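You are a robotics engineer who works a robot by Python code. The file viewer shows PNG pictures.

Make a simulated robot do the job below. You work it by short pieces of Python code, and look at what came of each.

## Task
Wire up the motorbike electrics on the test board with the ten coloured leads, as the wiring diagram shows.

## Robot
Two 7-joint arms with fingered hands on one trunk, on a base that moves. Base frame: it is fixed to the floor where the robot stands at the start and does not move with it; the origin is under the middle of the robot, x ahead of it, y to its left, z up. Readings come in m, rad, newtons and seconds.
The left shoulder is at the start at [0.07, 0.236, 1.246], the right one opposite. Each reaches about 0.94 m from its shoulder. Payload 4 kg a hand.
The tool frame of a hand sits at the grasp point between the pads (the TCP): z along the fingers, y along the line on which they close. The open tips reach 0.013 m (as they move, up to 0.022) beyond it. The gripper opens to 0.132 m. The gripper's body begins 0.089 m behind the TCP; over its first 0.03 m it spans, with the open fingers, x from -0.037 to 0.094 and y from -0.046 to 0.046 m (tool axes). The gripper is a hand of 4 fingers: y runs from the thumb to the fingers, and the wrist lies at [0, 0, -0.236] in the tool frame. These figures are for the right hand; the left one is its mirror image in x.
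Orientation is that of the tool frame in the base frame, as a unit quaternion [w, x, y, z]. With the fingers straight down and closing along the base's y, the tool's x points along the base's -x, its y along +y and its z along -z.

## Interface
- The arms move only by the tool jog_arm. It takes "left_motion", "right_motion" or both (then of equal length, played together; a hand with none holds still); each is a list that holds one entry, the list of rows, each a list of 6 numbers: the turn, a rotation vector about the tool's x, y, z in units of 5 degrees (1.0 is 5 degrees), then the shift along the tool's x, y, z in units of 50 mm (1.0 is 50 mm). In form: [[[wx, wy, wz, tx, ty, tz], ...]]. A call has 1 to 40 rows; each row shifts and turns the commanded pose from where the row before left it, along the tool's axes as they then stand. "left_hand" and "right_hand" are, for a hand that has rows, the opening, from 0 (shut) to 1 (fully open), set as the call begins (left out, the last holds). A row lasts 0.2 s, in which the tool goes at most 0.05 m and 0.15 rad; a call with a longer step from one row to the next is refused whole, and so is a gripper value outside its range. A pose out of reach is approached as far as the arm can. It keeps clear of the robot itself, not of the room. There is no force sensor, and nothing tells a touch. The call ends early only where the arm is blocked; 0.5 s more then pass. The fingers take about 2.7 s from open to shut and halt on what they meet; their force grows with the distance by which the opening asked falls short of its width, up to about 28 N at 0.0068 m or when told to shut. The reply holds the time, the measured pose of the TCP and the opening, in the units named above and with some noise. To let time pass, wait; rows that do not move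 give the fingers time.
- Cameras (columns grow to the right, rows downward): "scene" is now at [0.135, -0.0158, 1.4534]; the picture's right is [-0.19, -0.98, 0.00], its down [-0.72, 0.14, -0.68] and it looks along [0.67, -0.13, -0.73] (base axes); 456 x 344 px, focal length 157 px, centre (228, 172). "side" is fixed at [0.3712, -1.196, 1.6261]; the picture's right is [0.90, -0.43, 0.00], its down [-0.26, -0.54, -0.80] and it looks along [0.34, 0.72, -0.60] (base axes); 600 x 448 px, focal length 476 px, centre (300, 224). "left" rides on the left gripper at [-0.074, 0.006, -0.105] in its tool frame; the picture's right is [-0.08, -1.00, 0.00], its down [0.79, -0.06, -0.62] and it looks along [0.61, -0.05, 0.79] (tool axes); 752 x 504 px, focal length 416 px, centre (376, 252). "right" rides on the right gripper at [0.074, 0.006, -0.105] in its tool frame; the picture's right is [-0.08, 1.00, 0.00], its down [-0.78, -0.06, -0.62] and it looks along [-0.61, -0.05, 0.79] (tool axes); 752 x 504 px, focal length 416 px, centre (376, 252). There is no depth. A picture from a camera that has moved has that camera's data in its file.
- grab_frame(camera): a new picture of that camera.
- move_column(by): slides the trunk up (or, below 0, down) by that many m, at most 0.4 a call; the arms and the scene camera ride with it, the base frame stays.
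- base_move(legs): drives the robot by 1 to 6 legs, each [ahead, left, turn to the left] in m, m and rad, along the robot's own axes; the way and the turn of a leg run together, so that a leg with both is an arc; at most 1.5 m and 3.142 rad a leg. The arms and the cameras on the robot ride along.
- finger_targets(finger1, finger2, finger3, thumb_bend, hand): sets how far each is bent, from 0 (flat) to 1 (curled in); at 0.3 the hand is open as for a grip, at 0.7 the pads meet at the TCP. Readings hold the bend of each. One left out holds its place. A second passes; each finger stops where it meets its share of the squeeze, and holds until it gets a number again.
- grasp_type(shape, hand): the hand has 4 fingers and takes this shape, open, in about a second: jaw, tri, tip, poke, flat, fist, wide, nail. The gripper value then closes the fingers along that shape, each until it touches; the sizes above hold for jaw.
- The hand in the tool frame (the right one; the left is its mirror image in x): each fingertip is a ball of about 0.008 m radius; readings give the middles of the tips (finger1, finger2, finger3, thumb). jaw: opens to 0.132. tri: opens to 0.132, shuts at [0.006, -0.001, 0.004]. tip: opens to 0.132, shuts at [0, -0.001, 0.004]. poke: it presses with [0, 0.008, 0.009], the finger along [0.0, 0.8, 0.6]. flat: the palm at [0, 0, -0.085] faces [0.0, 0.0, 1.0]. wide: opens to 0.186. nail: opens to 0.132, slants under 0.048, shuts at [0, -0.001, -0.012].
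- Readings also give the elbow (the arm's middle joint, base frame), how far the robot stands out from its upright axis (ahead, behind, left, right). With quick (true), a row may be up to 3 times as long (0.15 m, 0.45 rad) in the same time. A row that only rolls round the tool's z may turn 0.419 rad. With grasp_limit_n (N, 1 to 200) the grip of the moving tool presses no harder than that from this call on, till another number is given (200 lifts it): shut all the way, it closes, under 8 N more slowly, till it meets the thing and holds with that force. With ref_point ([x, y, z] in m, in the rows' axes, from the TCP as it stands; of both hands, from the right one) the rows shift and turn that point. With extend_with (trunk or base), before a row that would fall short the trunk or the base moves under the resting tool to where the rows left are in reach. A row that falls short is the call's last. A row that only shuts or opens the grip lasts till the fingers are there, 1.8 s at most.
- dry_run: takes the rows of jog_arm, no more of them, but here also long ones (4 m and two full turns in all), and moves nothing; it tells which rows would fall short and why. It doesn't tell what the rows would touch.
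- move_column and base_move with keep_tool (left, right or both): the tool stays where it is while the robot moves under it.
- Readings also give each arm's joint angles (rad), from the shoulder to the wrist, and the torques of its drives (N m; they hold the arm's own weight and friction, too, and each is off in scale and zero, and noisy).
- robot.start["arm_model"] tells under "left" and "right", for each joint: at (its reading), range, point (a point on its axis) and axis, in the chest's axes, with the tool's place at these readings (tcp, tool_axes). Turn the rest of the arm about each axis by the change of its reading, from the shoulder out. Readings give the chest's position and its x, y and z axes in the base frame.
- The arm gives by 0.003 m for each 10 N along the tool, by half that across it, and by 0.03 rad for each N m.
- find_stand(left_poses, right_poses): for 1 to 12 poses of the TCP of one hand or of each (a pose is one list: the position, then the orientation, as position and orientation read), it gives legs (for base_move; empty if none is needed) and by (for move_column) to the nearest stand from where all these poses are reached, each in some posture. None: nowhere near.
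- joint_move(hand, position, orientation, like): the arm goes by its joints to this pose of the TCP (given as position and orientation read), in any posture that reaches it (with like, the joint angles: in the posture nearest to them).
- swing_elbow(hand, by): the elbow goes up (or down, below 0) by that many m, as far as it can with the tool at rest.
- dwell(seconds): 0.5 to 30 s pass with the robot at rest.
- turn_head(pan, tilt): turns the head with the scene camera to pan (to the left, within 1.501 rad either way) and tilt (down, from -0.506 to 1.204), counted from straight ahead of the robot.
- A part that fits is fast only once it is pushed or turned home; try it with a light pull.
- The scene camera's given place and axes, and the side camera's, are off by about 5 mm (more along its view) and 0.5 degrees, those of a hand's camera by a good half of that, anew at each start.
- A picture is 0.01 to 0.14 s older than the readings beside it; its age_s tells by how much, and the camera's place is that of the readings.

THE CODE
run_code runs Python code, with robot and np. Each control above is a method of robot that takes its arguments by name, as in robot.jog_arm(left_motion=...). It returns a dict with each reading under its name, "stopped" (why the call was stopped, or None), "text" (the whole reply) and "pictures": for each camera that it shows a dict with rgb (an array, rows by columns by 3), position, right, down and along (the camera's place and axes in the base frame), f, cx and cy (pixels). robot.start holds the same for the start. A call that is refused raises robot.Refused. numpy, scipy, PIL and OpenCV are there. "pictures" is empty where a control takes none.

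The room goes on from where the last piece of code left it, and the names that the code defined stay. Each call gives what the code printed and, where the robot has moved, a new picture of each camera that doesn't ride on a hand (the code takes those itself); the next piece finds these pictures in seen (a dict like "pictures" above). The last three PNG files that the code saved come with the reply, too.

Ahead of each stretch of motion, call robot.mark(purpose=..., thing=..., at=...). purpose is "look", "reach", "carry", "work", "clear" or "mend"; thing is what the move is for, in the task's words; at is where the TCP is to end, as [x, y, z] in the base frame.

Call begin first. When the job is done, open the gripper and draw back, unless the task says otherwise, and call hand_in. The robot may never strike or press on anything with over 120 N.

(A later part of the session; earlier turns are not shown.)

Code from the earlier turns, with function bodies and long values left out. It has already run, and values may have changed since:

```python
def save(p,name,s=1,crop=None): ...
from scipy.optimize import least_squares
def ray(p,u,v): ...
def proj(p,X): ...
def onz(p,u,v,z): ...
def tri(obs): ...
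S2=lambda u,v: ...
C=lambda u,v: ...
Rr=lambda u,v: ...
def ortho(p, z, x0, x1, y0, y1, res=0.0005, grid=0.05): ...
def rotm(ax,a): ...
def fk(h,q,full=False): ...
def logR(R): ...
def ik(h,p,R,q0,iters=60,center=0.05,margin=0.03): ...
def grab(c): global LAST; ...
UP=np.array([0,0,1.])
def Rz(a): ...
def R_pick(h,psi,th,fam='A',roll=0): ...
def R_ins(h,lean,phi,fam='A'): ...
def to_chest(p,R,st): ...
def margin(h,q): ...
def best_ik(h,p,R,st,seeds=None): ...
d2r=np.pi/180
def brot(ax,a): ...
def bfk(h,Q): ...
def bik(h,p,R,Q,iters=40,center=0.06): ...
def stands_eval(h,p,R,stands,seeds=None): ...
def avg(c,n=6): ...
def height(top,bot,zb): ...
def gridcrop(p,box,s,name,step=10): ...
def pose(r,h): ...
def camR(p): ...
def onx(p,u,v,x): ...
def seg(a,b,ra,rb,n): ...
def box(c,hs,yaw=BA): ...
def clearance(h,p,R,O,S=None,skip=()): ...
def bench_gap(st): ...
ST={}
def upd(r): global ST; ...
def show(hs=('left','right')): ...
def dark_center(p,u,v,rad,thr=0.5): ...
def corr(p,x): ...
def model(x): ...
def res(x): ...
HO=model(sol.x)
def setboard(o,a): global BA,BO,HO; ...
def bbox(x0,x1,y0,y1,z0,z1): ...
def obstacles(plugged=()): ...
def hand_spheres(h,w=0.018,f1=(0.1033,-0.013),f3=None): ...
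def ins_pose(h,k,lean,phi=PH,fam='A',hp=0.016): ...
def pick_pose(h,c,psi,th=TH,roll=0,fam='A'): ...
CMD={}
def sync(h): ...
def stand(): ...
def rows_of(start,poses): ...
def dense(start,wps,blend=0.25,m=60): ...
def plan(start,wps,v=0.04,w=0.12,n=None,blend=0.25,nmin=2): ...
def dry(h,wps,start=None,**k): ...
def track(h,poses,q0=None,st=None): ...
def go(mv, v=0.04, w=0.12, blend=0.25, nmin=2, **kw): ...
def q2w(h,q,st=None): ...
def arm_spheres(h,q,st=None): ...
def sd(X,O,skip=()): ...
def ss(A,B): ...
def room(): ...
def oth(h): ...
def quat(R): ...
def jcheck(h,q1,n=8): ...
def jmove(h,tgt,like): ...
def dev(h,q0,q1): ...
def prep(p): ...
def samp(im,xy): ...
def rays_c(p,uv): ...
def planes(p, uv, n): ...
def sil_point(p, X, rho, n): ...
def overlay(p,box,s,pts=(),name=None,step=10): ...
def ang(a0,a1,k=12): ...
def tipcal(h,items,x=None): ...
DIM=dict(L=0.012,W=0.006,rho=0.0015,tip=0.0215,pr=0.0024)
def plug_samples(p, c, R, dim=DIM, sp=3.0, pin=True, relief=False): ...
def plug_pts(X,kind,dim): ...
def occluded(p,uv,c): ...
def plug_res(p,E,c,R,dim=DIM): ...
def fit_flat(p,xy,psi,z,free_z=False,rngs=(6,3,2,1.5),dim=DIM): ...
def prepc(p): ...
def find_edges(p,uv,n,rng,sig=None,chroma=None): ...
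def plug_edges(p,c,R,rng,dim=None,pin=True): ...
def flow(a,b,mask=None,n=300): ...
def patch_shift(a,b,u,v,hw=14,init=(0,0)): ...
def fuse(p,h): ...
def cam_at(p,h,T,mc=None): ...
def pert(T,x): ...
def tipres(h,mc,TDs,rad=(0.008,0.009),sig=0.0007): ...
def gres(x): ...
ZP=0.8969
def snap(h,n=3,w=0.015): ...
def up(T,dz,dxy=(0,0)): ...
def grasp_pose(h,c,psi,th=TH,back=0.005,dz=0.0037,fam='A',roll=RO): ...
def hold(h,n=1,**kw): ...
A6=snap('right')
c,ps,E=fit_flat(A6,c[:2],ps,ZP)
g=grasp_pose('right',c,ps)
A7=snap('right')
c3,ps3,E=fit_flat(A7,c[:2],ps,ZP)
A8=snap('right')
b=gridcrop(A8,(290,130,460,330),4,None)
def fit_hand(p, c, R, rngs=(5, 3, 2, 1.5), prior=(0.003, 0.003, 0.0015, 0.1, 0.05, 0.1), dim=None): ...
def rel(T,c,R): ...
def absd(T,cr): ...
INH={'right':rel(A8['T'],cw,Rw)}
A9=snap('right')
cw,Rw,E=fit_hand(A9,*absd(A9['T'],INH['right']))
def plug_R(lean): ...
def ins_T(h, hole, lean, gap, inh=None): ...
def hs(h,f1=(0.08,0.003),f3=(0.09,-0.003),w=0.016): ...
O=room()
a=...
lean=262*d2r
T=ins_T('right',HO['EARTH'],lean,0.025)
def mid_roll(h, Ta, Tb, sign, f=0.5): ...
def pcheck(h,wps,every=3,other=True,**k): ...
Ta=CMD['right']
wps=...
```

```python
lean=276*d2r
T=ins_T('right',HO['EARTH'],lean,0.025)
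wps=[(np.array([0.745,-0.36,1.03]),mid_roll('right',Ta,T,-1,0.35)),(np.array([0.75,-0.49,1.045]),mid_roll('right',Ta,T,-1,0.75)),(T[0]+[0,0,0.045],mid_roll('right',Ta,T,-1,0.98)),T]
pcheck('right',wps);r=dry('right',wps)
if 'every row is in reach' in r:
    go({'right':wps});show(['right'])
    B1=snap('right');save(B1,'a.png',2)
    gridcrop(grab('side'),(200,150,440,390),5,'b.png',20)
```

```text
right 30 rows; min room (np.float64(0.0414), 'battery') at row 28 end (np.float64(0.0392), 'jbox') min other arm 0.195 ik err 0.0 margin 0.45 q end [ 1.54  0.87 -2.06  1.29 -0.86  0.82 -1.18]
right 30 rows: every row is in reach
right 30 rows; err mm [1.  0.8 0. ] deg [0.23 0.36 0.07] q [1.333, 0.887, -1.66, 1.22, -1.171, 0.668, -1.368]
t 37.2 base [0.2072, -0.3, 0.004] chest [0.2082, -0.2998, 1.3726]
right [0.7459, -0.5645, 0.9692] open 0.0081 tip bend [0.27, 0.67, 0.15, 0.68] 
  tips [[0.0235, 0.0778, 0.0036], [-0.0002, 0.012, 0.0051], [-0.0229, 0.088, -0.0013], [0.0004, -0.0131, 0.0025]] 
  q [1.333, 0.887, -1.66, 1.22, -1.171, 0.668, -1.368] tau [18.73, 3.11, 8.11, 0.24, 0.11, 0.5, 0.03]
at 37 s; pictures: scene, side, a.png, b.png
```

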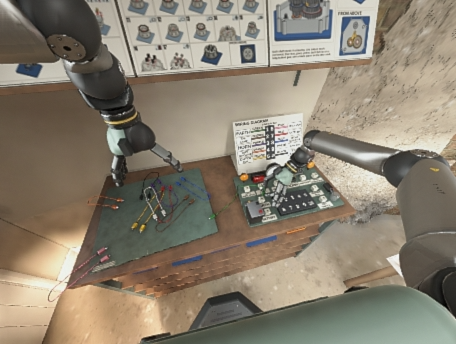

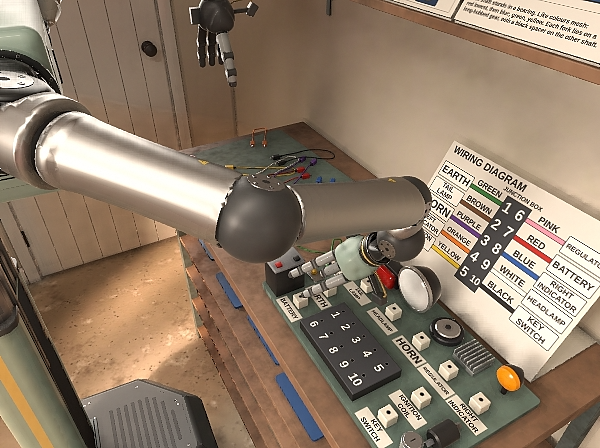

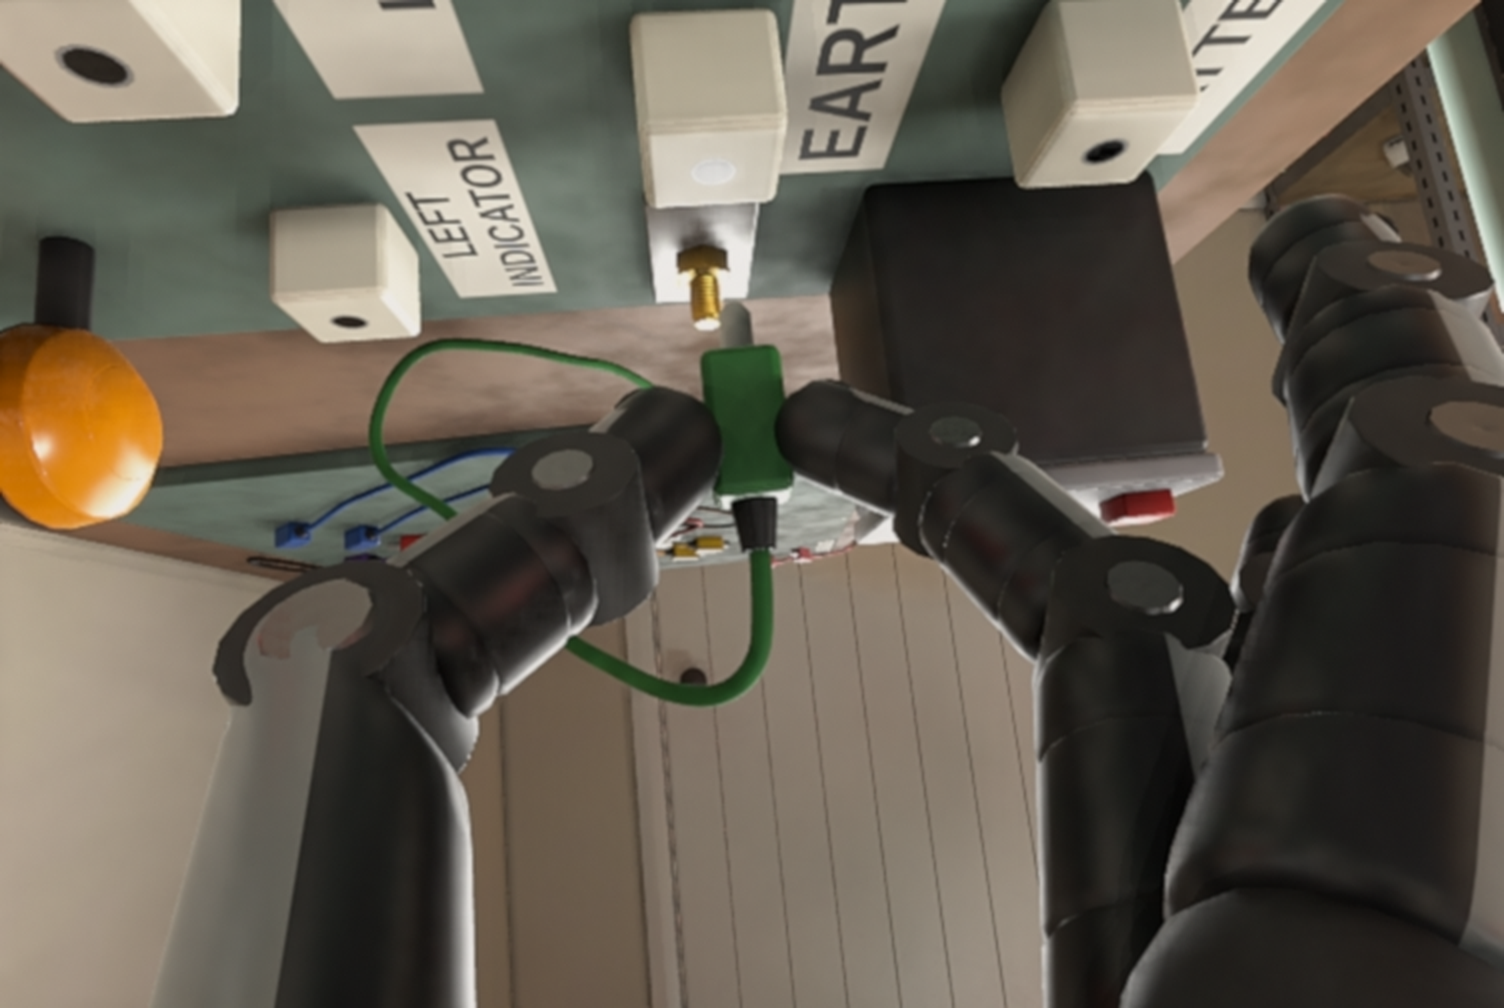

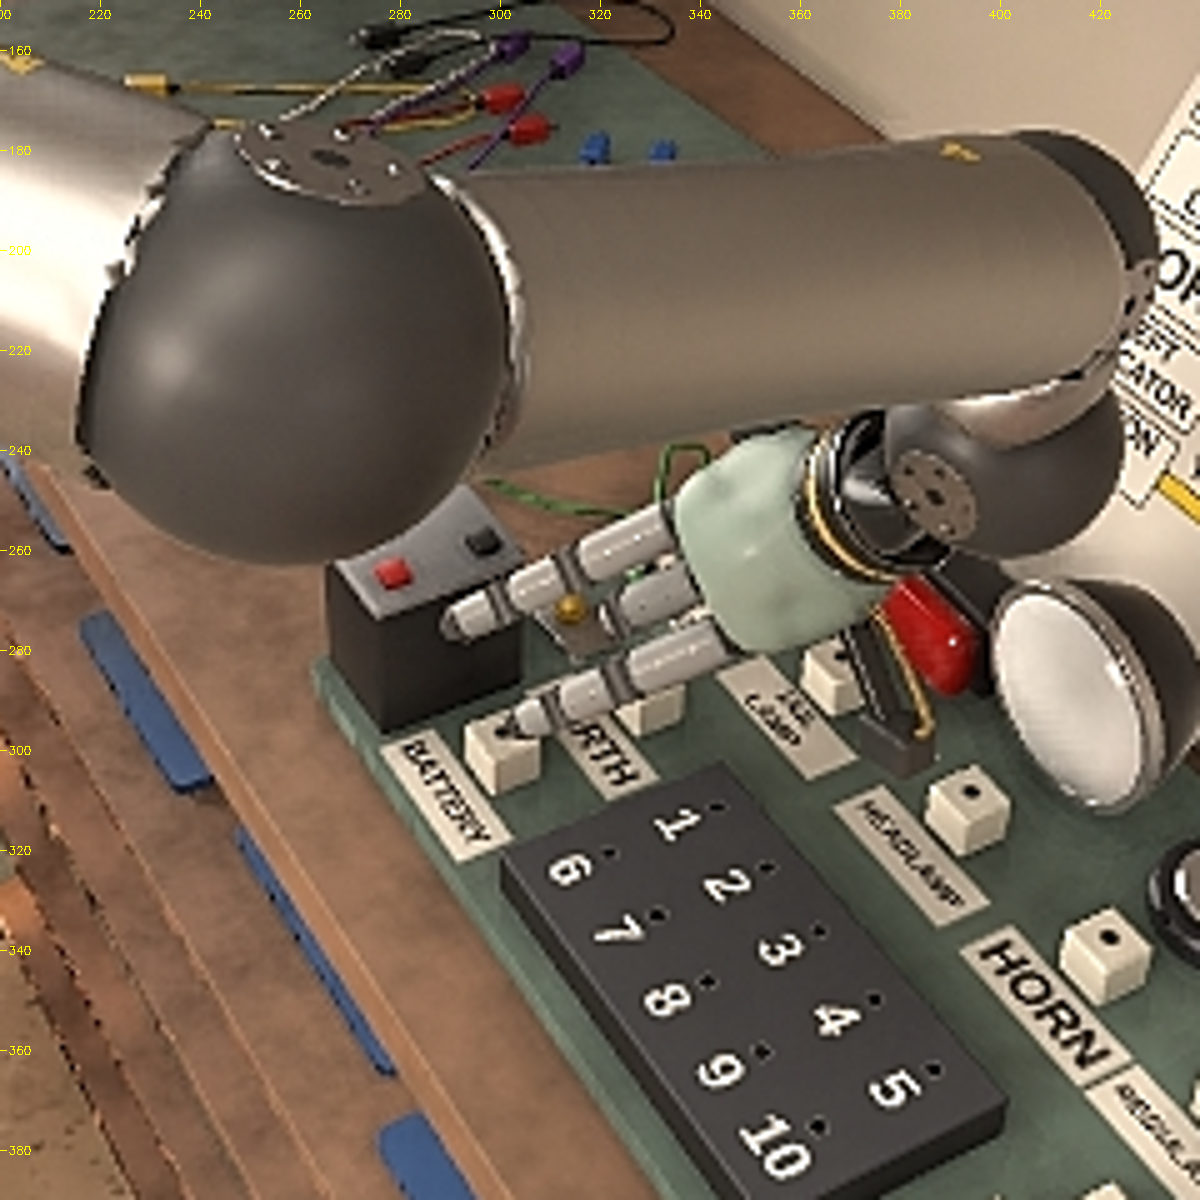

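```python
def hole_fit(p,X0,r0=0.0034,rngs=(4,2,1.5),freer=True):
    x=np.r_[X0[:2],r0];a=np.linspace(0,2*np.pi,28,endpoint=False);C=np.c_[np.cos(a),np.sin(a),0*a];Tn=np.c_[-np.sin(a),np.cos(a),0*a]
    f=lambda x:np.r_[x[:2],X0[2]]+x[2]*C
    for rng in rngs:
        uv=proj(p,f(x));t=proj(p,f(x)+1e-4*Tn)-uv;t/=np.linalg.norm(t,axis=1)[:,None];n=np.c_[t[:,1],-t[:,0]]
        n*=np.sign(((uv-uv.mean(0))*n).sum(1))[:,None]
        e,g=find_edges(p,uv,n,rng);w=np.clip((g-2)/8,0,1)*~occluded(p,uv,np.array(X0))
        s=least_squares(lambda y:np.r_[((proj(p,f(y))-e)*n).sum(1)*w/0.3,(y[2]-r0)/(0.0003 if freer else 1e-5)],x,loss='cauchy',f_scale=max(1,rng*0.7),x_scale=1e-3);x=s.x
    X=np.r_[x[:2],X0[2]];return dict(X=X,uv=proj(p,X),r=x[2],rms=np.sqrt(np.mean((s.fun[:-1]*0.3)**2)),e=e[w>0.3],n=int((w>0.3).sum()))
HB={}
for k,(u,v) in dict(EARTH=(356.5,85.5),TAIL=(48,33),LIND=(174.5,160.5),BATT=(552,75.5)).items():
    HB[k]=hole_fit(B1,onz(B1,u,v,HO[k][2]));print(k,HB[k]['uv'],proj(B1,HO[k]),(HB[k]['X']-HO[k])*1000,HB[k]['r'],HB[k]['rms'],HB[k]['n'])
def pnp(p,obs,sig=0.2,prior=(0.002,0.002,0.002,0.004,0.004,0.004)):
    f=lambda x:np.r_[np.concatenate([(proj(corr(p,x),HO[k])-uv)/sig for k,uv in obs.items()]),x/prior]
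    s=least_squares(f,np.zeros(6),loss='soft_l1',x_scale=1e-3);q=corr(p,s.x)
    if 'occ' in p:
        Rd=camR(q)@camR(p).T;q['occ']=np.c_[(p['occ'][:,:3]-p['position'])@Rd.T+q['position'],p['occ'][:,3]];q['T']=((p['T'][0]-p['position'])@Rd.T+q['position'],Rd@p['T'][1])
    q['pnp']=s.x;q['res']=s.fun[:-6]*sig;return q
B1c=pnp(B1,{k:v['uv'] for k,v in HB.items()});print(B1c['pnp']*1000,B1c['res'],(B1c['T'][0]-B1['T'][0])*1000)
cw,Rw,E=fit_hand(B1c,*absd(B1c['T'],INH['right']));print('plug',E['x']*[1e3,1e3,1e3,57,57,57],E['rms'],E['sd']*[1e3,1e3,1e3,57,57,57])
tipw=cw+Rw[:,0]*DIM['tip'];print('tip-hole',(tipw-HO['EARTH'])*1000,'axis',Rw[:,0])
overlay(B1,(290,50,460,300),5,[(E['e'],(255,0,0)),(E['uv'],(0,255,255)),(HB['EARTH']['e'],(255,0,0))],'a.png')
```

```text
EARTH [356.7981  86.1663] [360.9633  82.8687] [1.279  1.8846 0.    ] 0.003909912370328999 0.19904713097040805 28
TAIL [47.7572 33.5435] [50.8941 28.9681] [1.69   1.6441 0.    ] 0.003254460932143193 0.1906467344681134 28
LIND [174.7629 161.1509] [177.2391 158.6715] [1.8556 2.4869 0.    ] 0.003204946097610085 0.15564720640856755 28
BATT [552.3885  76.0275] [557.532   72.9738] [0.9507 1.7599 0.    ] 0.003150937156824569 0.13584334648710886 28
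[ 1.3269 -0.4534 -0.7155  2.1641  0.5137  0.8129] [ 0.0313 -0.0675 -0.019   0.0254  0.0134 -0.011  -0.0127  0.0395] [-1.3299 -1.0245 -0.4345]
plug [ 1.1903 -0.4801 -3.5987  1.0407 -2.881  -0.6024] 0.32091926399287357 [0.3379 0.1876 0.8443 1.6737 1.72   0.5767]
tip-hole [-1.6008  2.0373 23.5372] axis [-0.0113 -0.0508 -0.9986]
at 37 s; pictures: a.png
```

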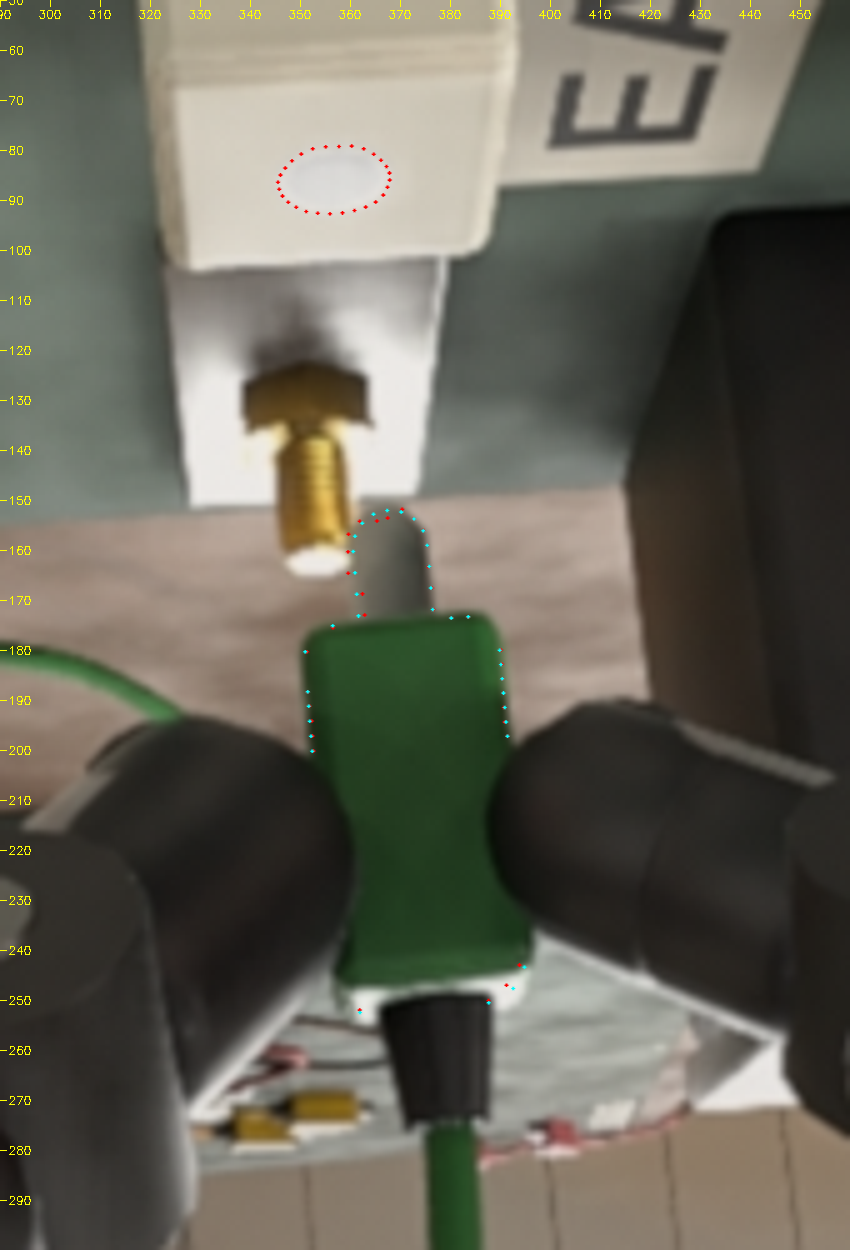

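```python
TIGHT=(0.002,0.002,0.0002,0.03,0.005,0.1)
c8,R8,E=fit_hand(A8,c3,Rz(ps3),prior=TIGHT);print('closed',E['x']*[1e3,1e3,1e3,57,57,57],E['rms'])
INH0={'right':rel(A8['T'],c8,R8)};print(INH0)
def in_hand(p,h,prior=TIGHT):
    cw,Rw,E=fit_hand(p,*absd(p['T'],INH0[h]),prior=prior,rngs=(3,2,1.5));INH[h]=rel(p['T'],cw,Rw);return cw,Rw,E
def correct(h,p,k,lean,gap,rot=True):
    # commanded pose that brings the pin to gap over hole k, from the pose seen in p (board-referred)
    Td=ins_T(h,HO[k],lean,gap);Tm=p['T'];Rd=Td[1]@Tm[1].T if rot else np.eye(3)
    tip_t=INH[h][0]+INH[h][1][:,0]*DIM['tip'];R=Rd@p['cmd'][1]
    tip_m=Tm[0]+Tm[1]@tip_t;tip_c=p['cmd'][0]+p['cmd'][1]@tip_t
    return tip_c+(HO[k]+[0,0,gap]-tip_m)-R@tip_t,R
cw,Rw,E=in_hand(B1c,'right');print('plug',E['x']*[1e3,1e3,1e3,57,57,57],E['rms']);print('tip-hole',(cw+Rw[:,0]*DIM['tip']-HO['EARTH'])*1000,'axis',Rw[:,0])
T=correct('right',B1c,'EARTH',lean,0.003);print(T[0]-CMD['right'][0],logR(T[1]@CMD['right'][1].T)/d2r)
go({'right':[up(T,0.006),T]},v=0.01)
def look(h,k,keys=None,name='a.png',box=(290,90,460,290),s=5,prior=TIGHT,manual={}):
    p=snap(h);obs={};HH={}
    for kk in(keys or HO):
        uv=proj(p,HO[kk]);d=(HO[kk]-p['position'])@p['along']
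        if d<0.03 or not(12<uv[0]<740 and 8<uv[1]<496):continue
        H=hole_fit(p,HO[kk]+LASTOFF[h],0.0032 if kk[0]!='J' else 0.0036);HH[kk]=H
        ok=H['rms']<0.45 and H['n']>=16 and np.linalg.norm(H['X']-HO[kk]-LASTOFF[h])<0.003
        print('  ',kk,np.round(H['uv'],1),np.round((H['X']-HO[kk])*1000,1),round(H['r']*1000,2),round(H['rms'],2),H['n'],ok)
        if ok:obs[kk]=H['uv']
    obs.update(manual);q=pnp(p,obs) if obs else p
    if obs:print('  pnp',np.round(q['pnp']*1000,1),np.round(q['res'],1))
    cw,Rw,E=in_hand(q,h,prior);tip=cw+Rw[:,0]*DIM['tip'];hv=Rw[:,2]*[1,1,0];hv/=np.linalg.norm(hv);dv=(tip-HO[k])*1000
    print('  plug',np.round(E['x']*[1e3,1e3,1e3,57,57,57],1),round(E['rms'],2),'tip-hole',np.round(dv,1),'toward cam %.1f side %.1f'%(dv@hv,dv@np.cross(UP,hv)),'tilt',np.round(Rw[:2,0]/d2r,1))
    a=np.linspace(0,2*np.pi,20);ring=proj(q,HO[k]+0.004*np.c_[np.cos(a),np.sin(a),0*a])
    overlay(p,box,s,[(E['e'],(255,0,0)),(E['uv'],(0,255,255)),(ring,(255,255,0))]+([(HH[k]['e'],(255,0,255))] if k in HH else []),name)
    q['orig']=p;return q
LASTOFF={'right':np.array([0.0013,0.0018,0]),'left':np.zeros(3)}
B2=look('right','EARTH',['EARTH','TAIL','LIND','BATT'])
```

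```text
closed [-1.2263 -0.4302  0.0423  1.2284  0.0384  2.8733] 0.18924382245422938
{'right': (array([-0.0014, -0.0007,  0.0099]), array([[ 0.6448,  0.0371,  0.7634],
       [-0.0516, -0.9944,  0.0918],
       [ 0.7626, -0.0986, -0.6393]]))}
plug [ 0.0356 -0.0848 -0.0627 -2.4122  0.0187 -2.1382] 0.4615665132414999
tip-hole [-1.4675 -0.4581 25.1441] axis [-0.0367  0.0153 -0.9992]
[ 0.0003  0.0009 -0.022 ] [-0.9018 -2.0938 -1.3176]
right 4 rows; err mm [ 0.6  1.  -0.3] deg [-0.11 -0.17 -0.22] q [1.278, 0.909, -1.634, 1.26, -1.089, 0.602, -1.34]
   EARTH [371.  146.2] [0.2 1.8 0. ] 4.03 0.27 27 True
   TAIL [ 56.  102.4] [1.  1.7 0. ] 3.31 0.24 28 True
   LIND [185.2 205.2] [1.1 2.6 0. ] 3.35 0.18 28 True
   BATT [576.  138.7] [0.1 1.4 0. ] 3.15 0.16 28 True
  pnp [-0.2 -0.6 -0.7  0.1  3.3  2.5] [-0.1 -0.1  0.   0.  -0.   0.   0.1  0. ]
  plug [-0.1 -0.2 -0.  -3.  -0.  -1.4] 0.52 tip-hole [1.1 0.3 2.7] toward cam -0.2 side 1.2 tilt [ 1.  -0.1]
at 39 s; pictures: scene, side, a.png
```

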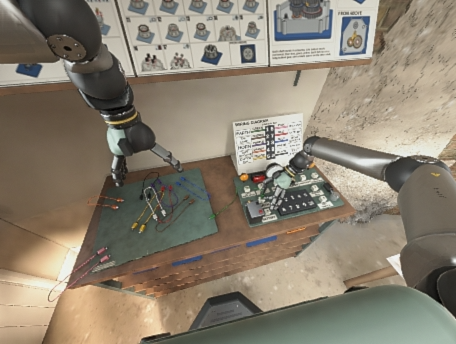

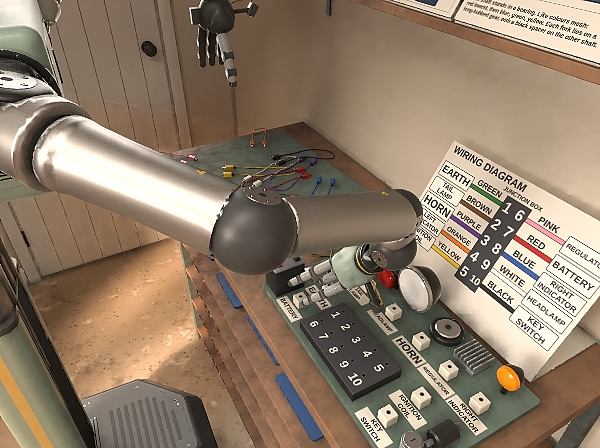

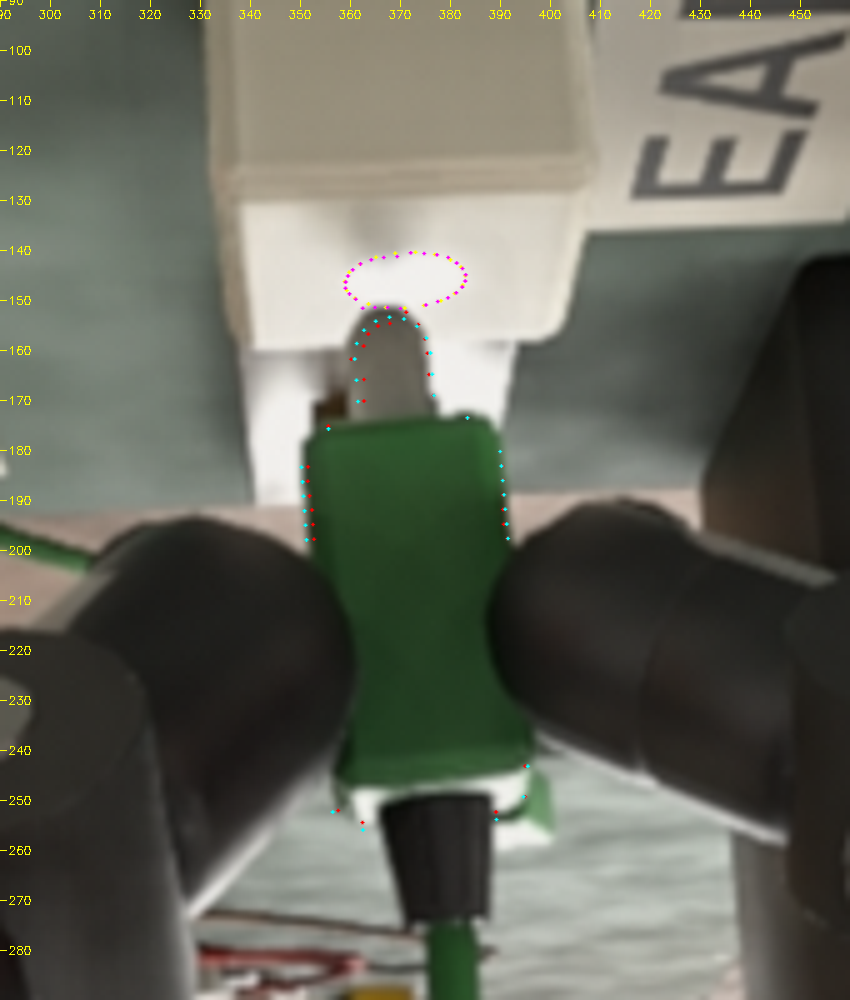

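```python
robot.mark(purpose='work',thing='green lead, push plug into EARTH',at=[float(x) for x in HO['EARTH']+[0,0,0.02]])
T=correct('right',B2,'EARTH',lean,0.0,rot=False);print(T[0]-CMD['right'][0])
print(ST['right_joint torques'])
go({'right':[up(T,0.0015),up(T,-0.004)]},v=0.003,blend=0.1)
print(ST['right_joint torques'])
B3=look('right','EARTH',['TAIL','LIND','BATT'])
```

```text
[-0.0011 -0.0003 -0.0027]
[18.81, 3.95, 8.21, 0.37, 0.17, 0.47, 0.05]
right 4 rows; err mm [ 1.  -1.   1.1] deg [ 0.04 -0.16 -0.23] q [1.267, 0.909, -1.635, 1.255, -1.08, 0.6, -1.344]
[16.97, 2.67, 6.83, 0.39, 0.03, 0.21, -0.01]
   TAIL [ 50.8 120.7] [ 0.8 -0.7  0. ] 3.52 0.45 22 False
   LIND [181.7 215.6] [ 1.4 -0.6  0. ] 3.32 0.17 28 True
   BATT [572.9 152.6] [ 1.6 -1.   0. ] 3.05 0.17 28 True
  pnp [1.1 0.2 0.7 0.1 0.7 1.1] [ 0. -0.  0.  0.]
  plug [-0.5 -0.3 -0.1 -0.7  0.1 -0.5] 0.36 tip-hole [-0.3 -0.1 -1.6] toward cam 0.1 side -0.3 tilt [2.  0.2]
at 40 s; pictures: scene, side, a.png
```

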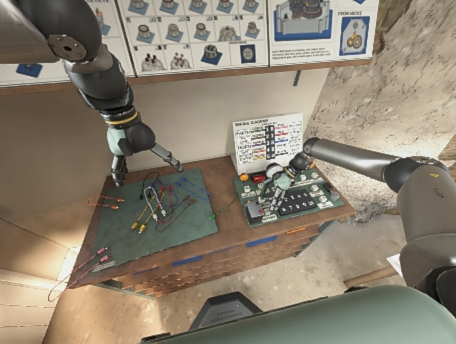

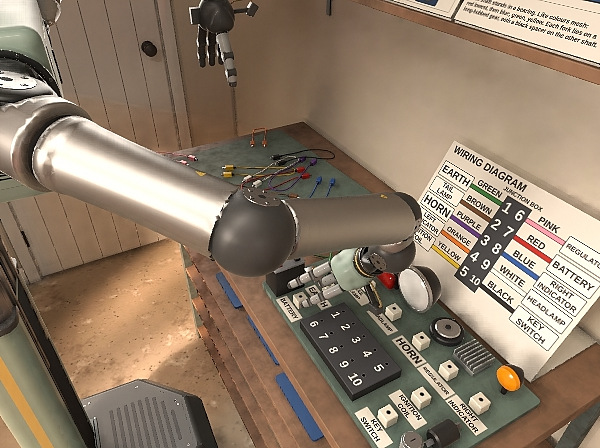

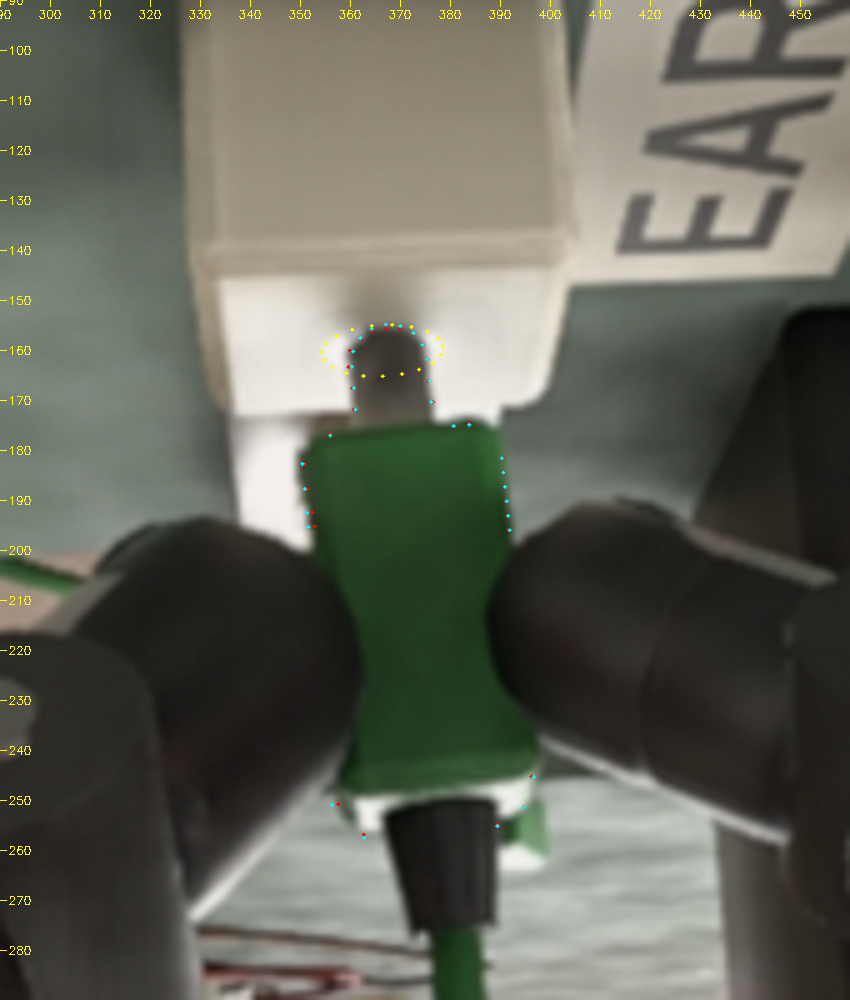

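```python
def enh(p,box,s,lo=None,hi=None):
    q=dict(p);a=p['rgb'].astype(float);c=a[box[1]:box[3],box[0]:box[2]]
    lo=np.percentile(c,1) if lo is None else lo;hi=np.percentile(c,99.5) if hi is None else hi
    q['rgb']=np.clip((a-lo)/(hi-lo)*255,0,255).astype(np.uint8);return gridcrop(q,box,s,None,5)
bx=(345,135,392,182)
save(np.vstack([np.hstack([enh(B2,bx,12),enh(B3,bx,12)]),np.hstack([enh(B2,bx,12,190,255),enh(B3,bx,12,190,255)])]),'a.png')
```

```text
at 40 s; pictures: a.png
```

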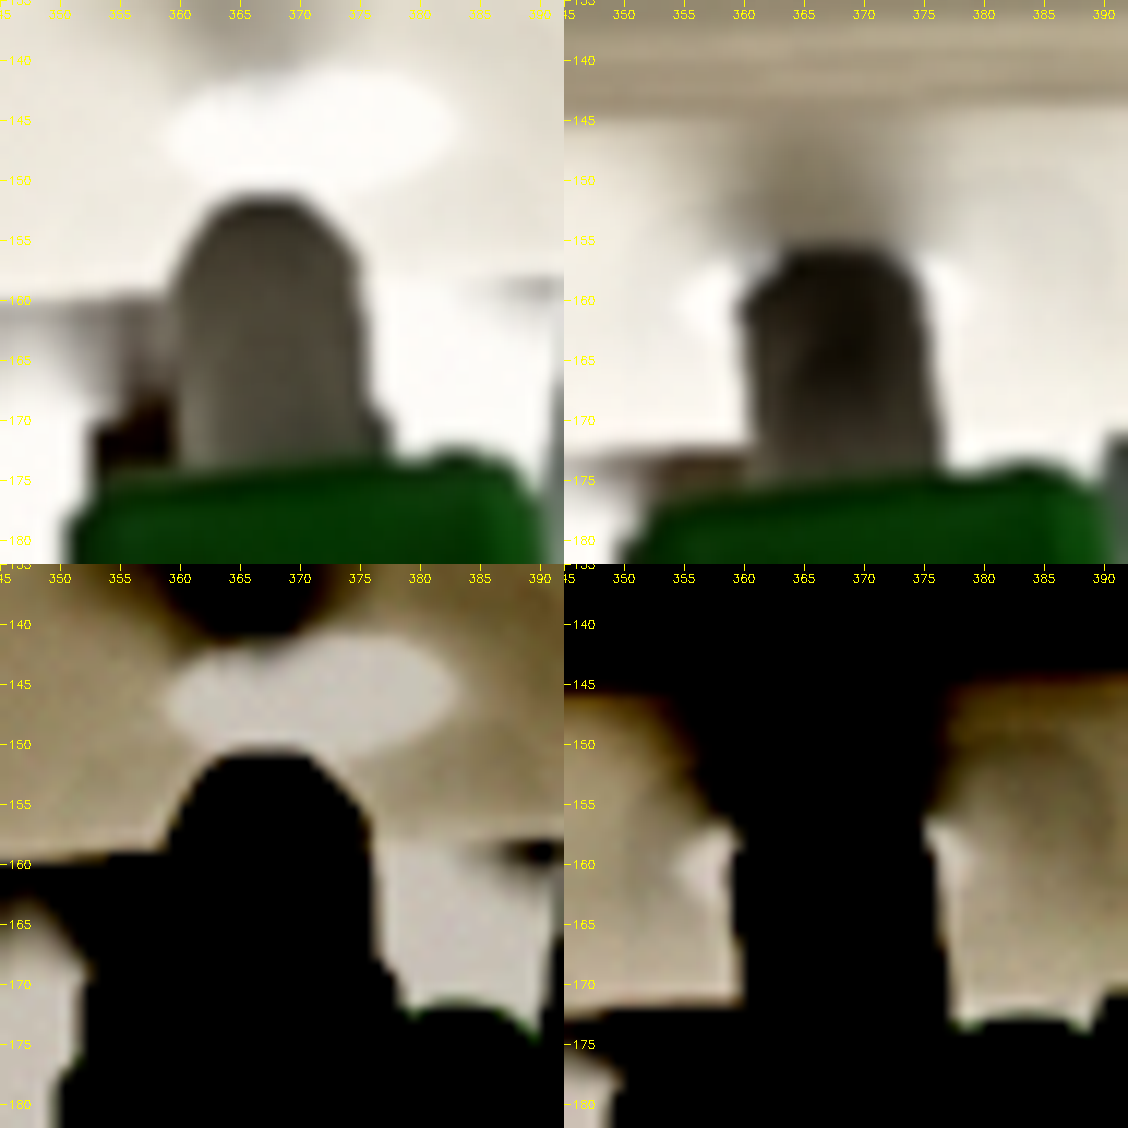

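```python
hv=np.array([np.cos(lean),np.sin(lean),0]);sv=np.cross(UP,hv)
T=(CMD['right'][0]-0.0013*hv+0.0002*sv,CMD['right'][1])
go({'right':[T,up(T,-0.002)]},v=0.002,blend=0.1)
print(ST['right_joint torques'])
B4=look('right','EARTH',['TAIL','LIND','BATT'])
```

```text
right 2 rows; err mm [ 0.6 -0.5  1.2] deg [ 0.07 -0.19 -0.14] q [1.265, 0.904, -1.637, 1.248, -1.079, 0.602, -1.347]
[16.62, 2.23, 6.37, -0.08, 0.16, 0.09, -0.04]
   TAIL [ 46.7 125. ] [ 0.5 -0.3  0. ] 3.28 0.28 28 True
   LIND [181.1 218.7] [ 0.8 -0.5  0. ] 3.32 0.19 28 True
   BATT [575.2 156.1] [ 1.7 -0.7  0. ] 3.16 0.16 28 True
  pnp [ 0.7  0.4 -0.3  0.9  1.9  1.4] [-0.  0.  0. -0. -0.  0.]
  plug [-0.8 -0.8 -0.1 -1.7  0.  -0.2] 0.36 tip-hole [-0.5  0.5 -2.9] toward cam -0.6 side -0.4 tilt [2.3 0.1]
at 41 s; pictures: scene, side, a.png
```

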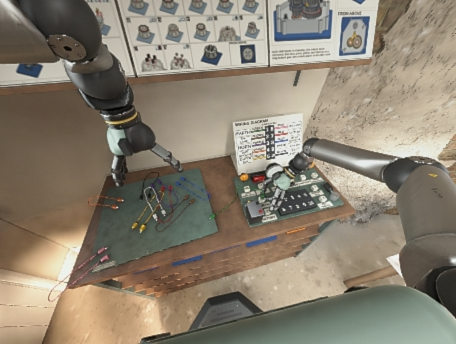

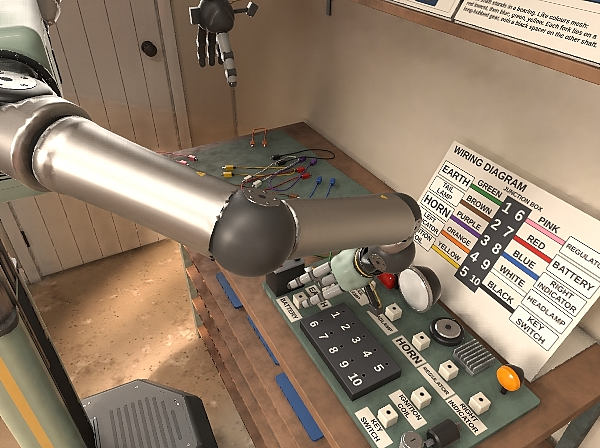

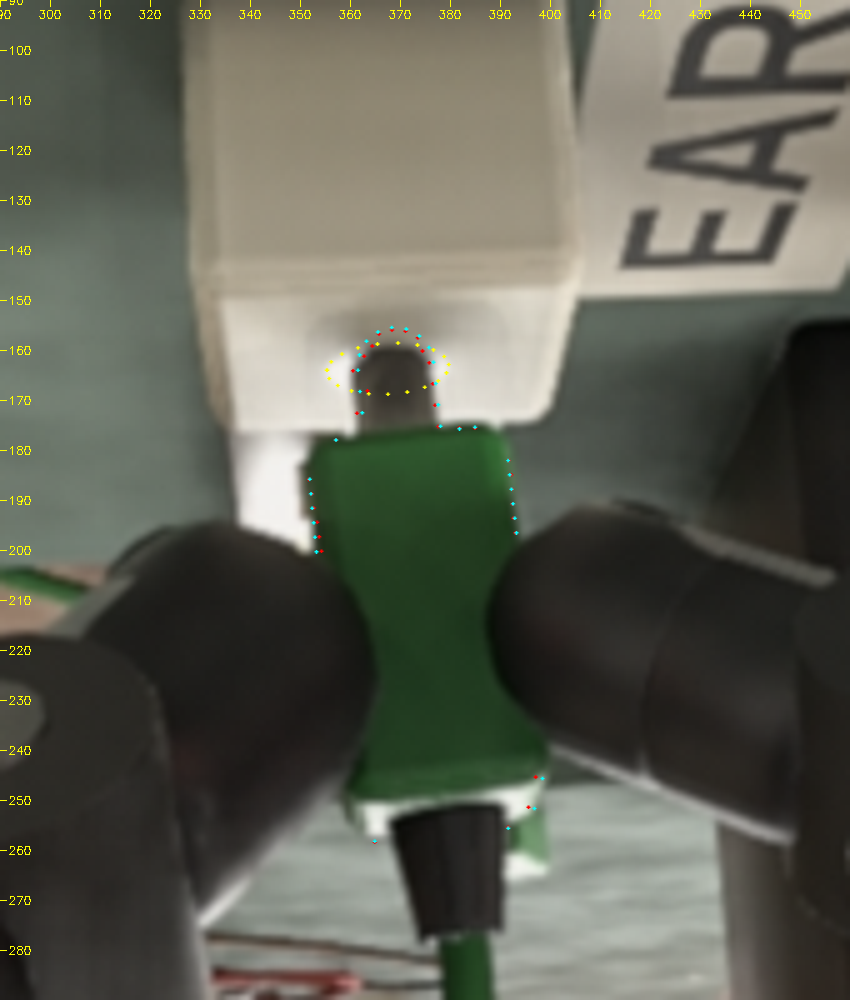

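```python
T=(CMD['right'][0]-0.0006*hv,CMD['right'][1])
go({'right':[up(T,-0.004)]},v=0.002,blend=0.1)
show(['right'])
B5=look('right','EARTH',['TAIL','LIND','BATT'])
```

```text
right 4 rows; err mm [-0.3 -1.2  4.1] deg [ 0.05 -0.22 -0.07] q [1.262, 0.902, -1.635, 1.246, -1.075, 0.602, -1.349]
t 41.5 base [0.2072, -0.3, 0.004] chest [0.2068, -0.2997, 1.3742]
right [0.7437, -0.564, 0.9386] open 0.0089 tip bend [0.26, 0.68, 0.15, 0.68] 
  tips [[0.0235, 0.0778, 0.0036], [-0.0002, 0.012, 0.0051], [-0.0229, 0.088, -0.0013], [-0.0006, -0.0111, 0.0016]] 
  q [1.262, 0.902, -1.635, 1.246, -1.075, 0.602, -1.349] tau [14.39, 1.97, 4.97, 0.17, 0.09, -0.29, -0.03]
   TAIL [ 45.1 129.6] [0.1 0.1 0. ] 3.32 0.24 28 True
   LIND [180.5 221.5] [0.4 0.4 0. ] 3.36 0.18 28 True
   BATT [575.6 160.2] [0.3 0.1 0. ] 3.07 0.21 28 True
  pnp [-0.2  0.1 -0.2  0.9  2.3  0.9] [-0.  0.  0. -0. -0.  0.]
  plug [ 0.6 -0.5 -0.  -1.  -0.  -1.8] 0.27 tip-hole [-0.9  0.5 -5.8] toward cam -0.6 side -0.9 tilt [0.8 0. ]
at 42 s; pictures: scene, side, a.png
```

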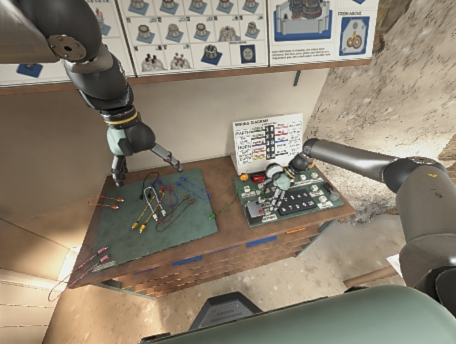

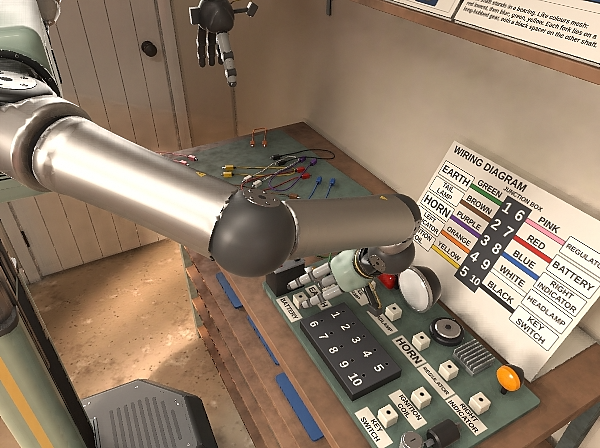

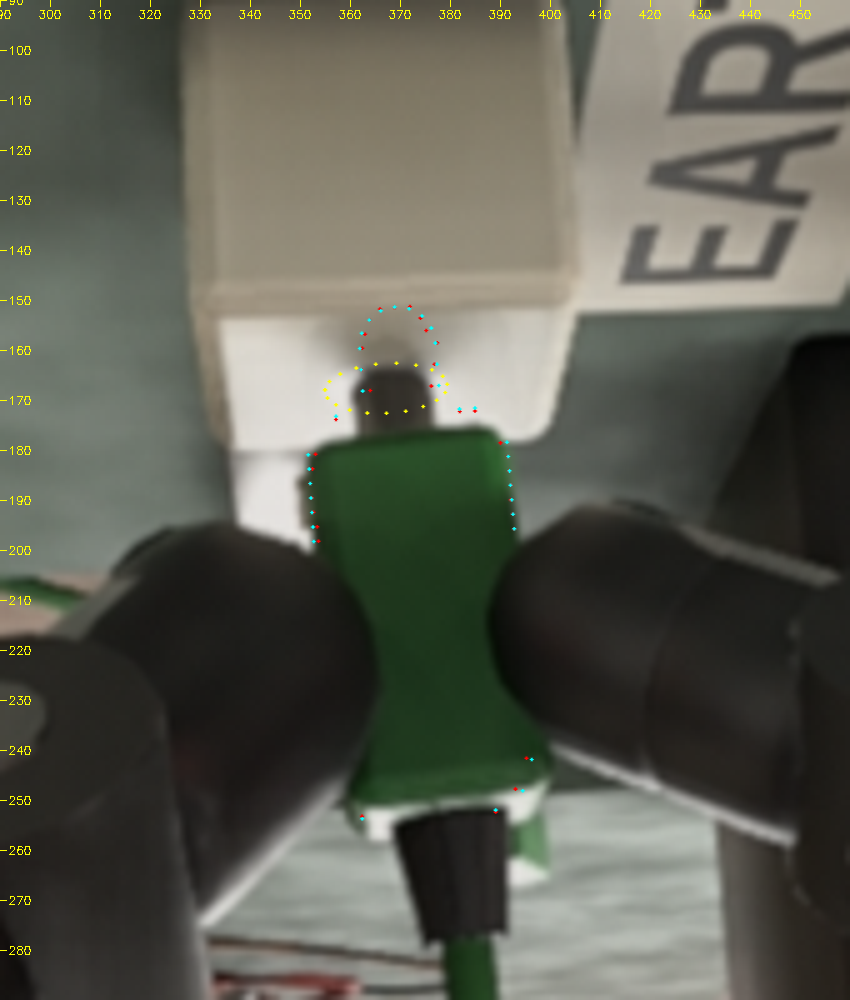

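```python
T=(CMD['right'][0]+0.0008*sv,CMD['right'][1])
go({'right':[up(T,-0.004)]},v=0.002,blend=0.1)
show(['right'])
B6=look('right','EARTH',['TAIL','LIND','BATT'])
```

```text
right 4 rows; err mm [-0.2 -2.1  4.5] deg [-0.   -0.17  0.04] q [1.257, 0.895, -1.641, 1.232, -1.072, 0.604, -1.354]
t 42.8 base [0.2072, -0.3, 0.004] chest [0.2067, -0.2999, 1.3741]
right [0.7446, -0.5649, 0.935] open 0.0091 tip bend [0.26, 0.68, 0.15, 0.68] 
  tips [[0.0235, 0.0778, 0.0036], [-0.0002, 0.012, 0.0051], [-0.0229, 0.088, -0.0013], [-0.0006, -0.0111, 0.0016]] 
  q [1.257, 0.895, -1.641, 1.232, -1.072, 0.604, -1.354] tau [14.54, 1.45, 5.17, 0.28, 0.16, -0.27, -0.07]
   TAIL [ 45.5 146.4] [1.4 1.1 0. ] 3.37 0.29 28 True
   LIND [181.5 231.4] [1.2 2.2 0. ] 3.46 0.2 28 True
   BATT [578.5 172.2] [-0.4  1.   0. ] 3.2 0.2 26 True
  pnp [ 0.6 -0.5  0.4  0.3 -1.2  0.8] [ 0.  0. -0. -0.  0.  0.]
  plug [-0.2 -1.2 -0.1  0.4  0.   4.5] 0.14 tip-hole [ 1.1  0.5 -9.2] toward cam -0.4 side 1.1 tilt [7.  0.4]
at 43 s; pictures: scene, side, a.png
```

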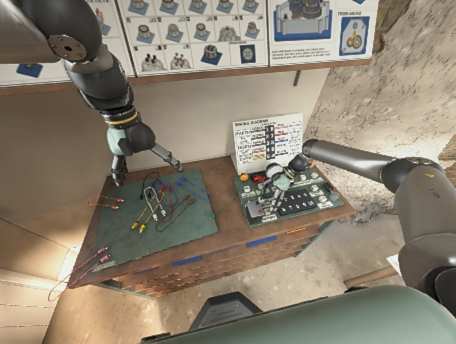

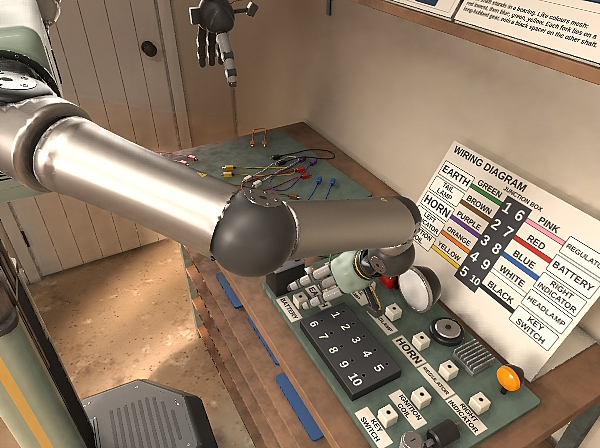

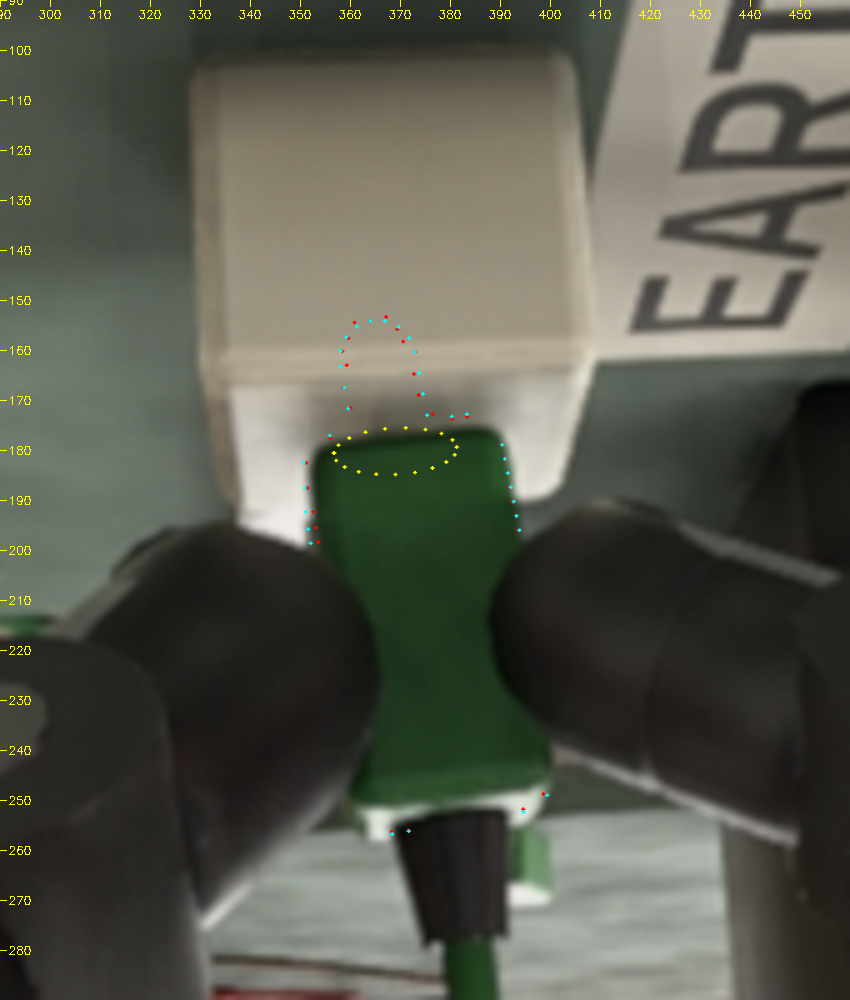

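```python
go({'right':[up(CMD['right'],-0.0035)]},v=0.002,blend=0.1)
show(['right'])
B7=look('right','EARTH',['TAIL','LIND','BATT'])
def seat_view(q,k,lean,name='b.png',box=(320,140,420,215),s=10):
    Rw=plug_R(lean);c=HO[k]+[0,0,DIM['L']];X,N,kind=plug_samples(q,c,Rw,pin=False);Y,r=plug_pts(X,kind,DIM)
    return overlay(q,box,s,[(sil_point(q,Y@Rw.T+c,r,N),(255,255,0))],name)
seat_view(B7,'EARTH',lean);
```

```text
right 2 rows; err mm [ 0.2 -1.2  6.5] deg [ 0.34 -0.27 -0.1 ] q [1.255, 0.89, -1.642, 1.222, -1.07, 0.611, -1.36]
t 43.4 base [0.2072, -0.3, 0.004] chest [0.2062, -0.2993, 1.3738]
right [0.745, -0.564, 0.9335] open 0.0092 tip bend [0.26, 0.68, 0.15, 0.68] 
  tips [[0.0235, 0.0778, 0.0036], [-0.0002, 0.012, 0.0051], [-0.0229, 0.088, -0.0013], [-0.0006, -0.0111, 0.0016]] 
  q [1.255, 0.89, -1.642, 1.222, -1.07, 0.611, -1.36] tau [13.1, 1.28, 3.31, -0.1, -0.02, -1.1, -0.08]
   TAIL [ 46.7 150. ] [0.6 0.6 0. ] 3.34 0.24 28 True
   LIND [182.1 233.1] [1.  1.5 0. ] 3.53 0.26 28 True
   BATT [580.  175.2] [0.4 0.7 0. ] 3.19 0.24 28 True
  pnp [ 0.3  0.  -0.4  1.9  1.8  0.8] [-0.  0.  0. -0. -0.  0.]
  plug [ 0.  -0.9  0.   0.   0.   2.4] 0.11 tip-hole [  1.    0.4 -10.4] toward cam -0.4 side 1.0 tilt [5.1 0.4]
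at 43 s; pictures: scene, side, a.png, b.png
```

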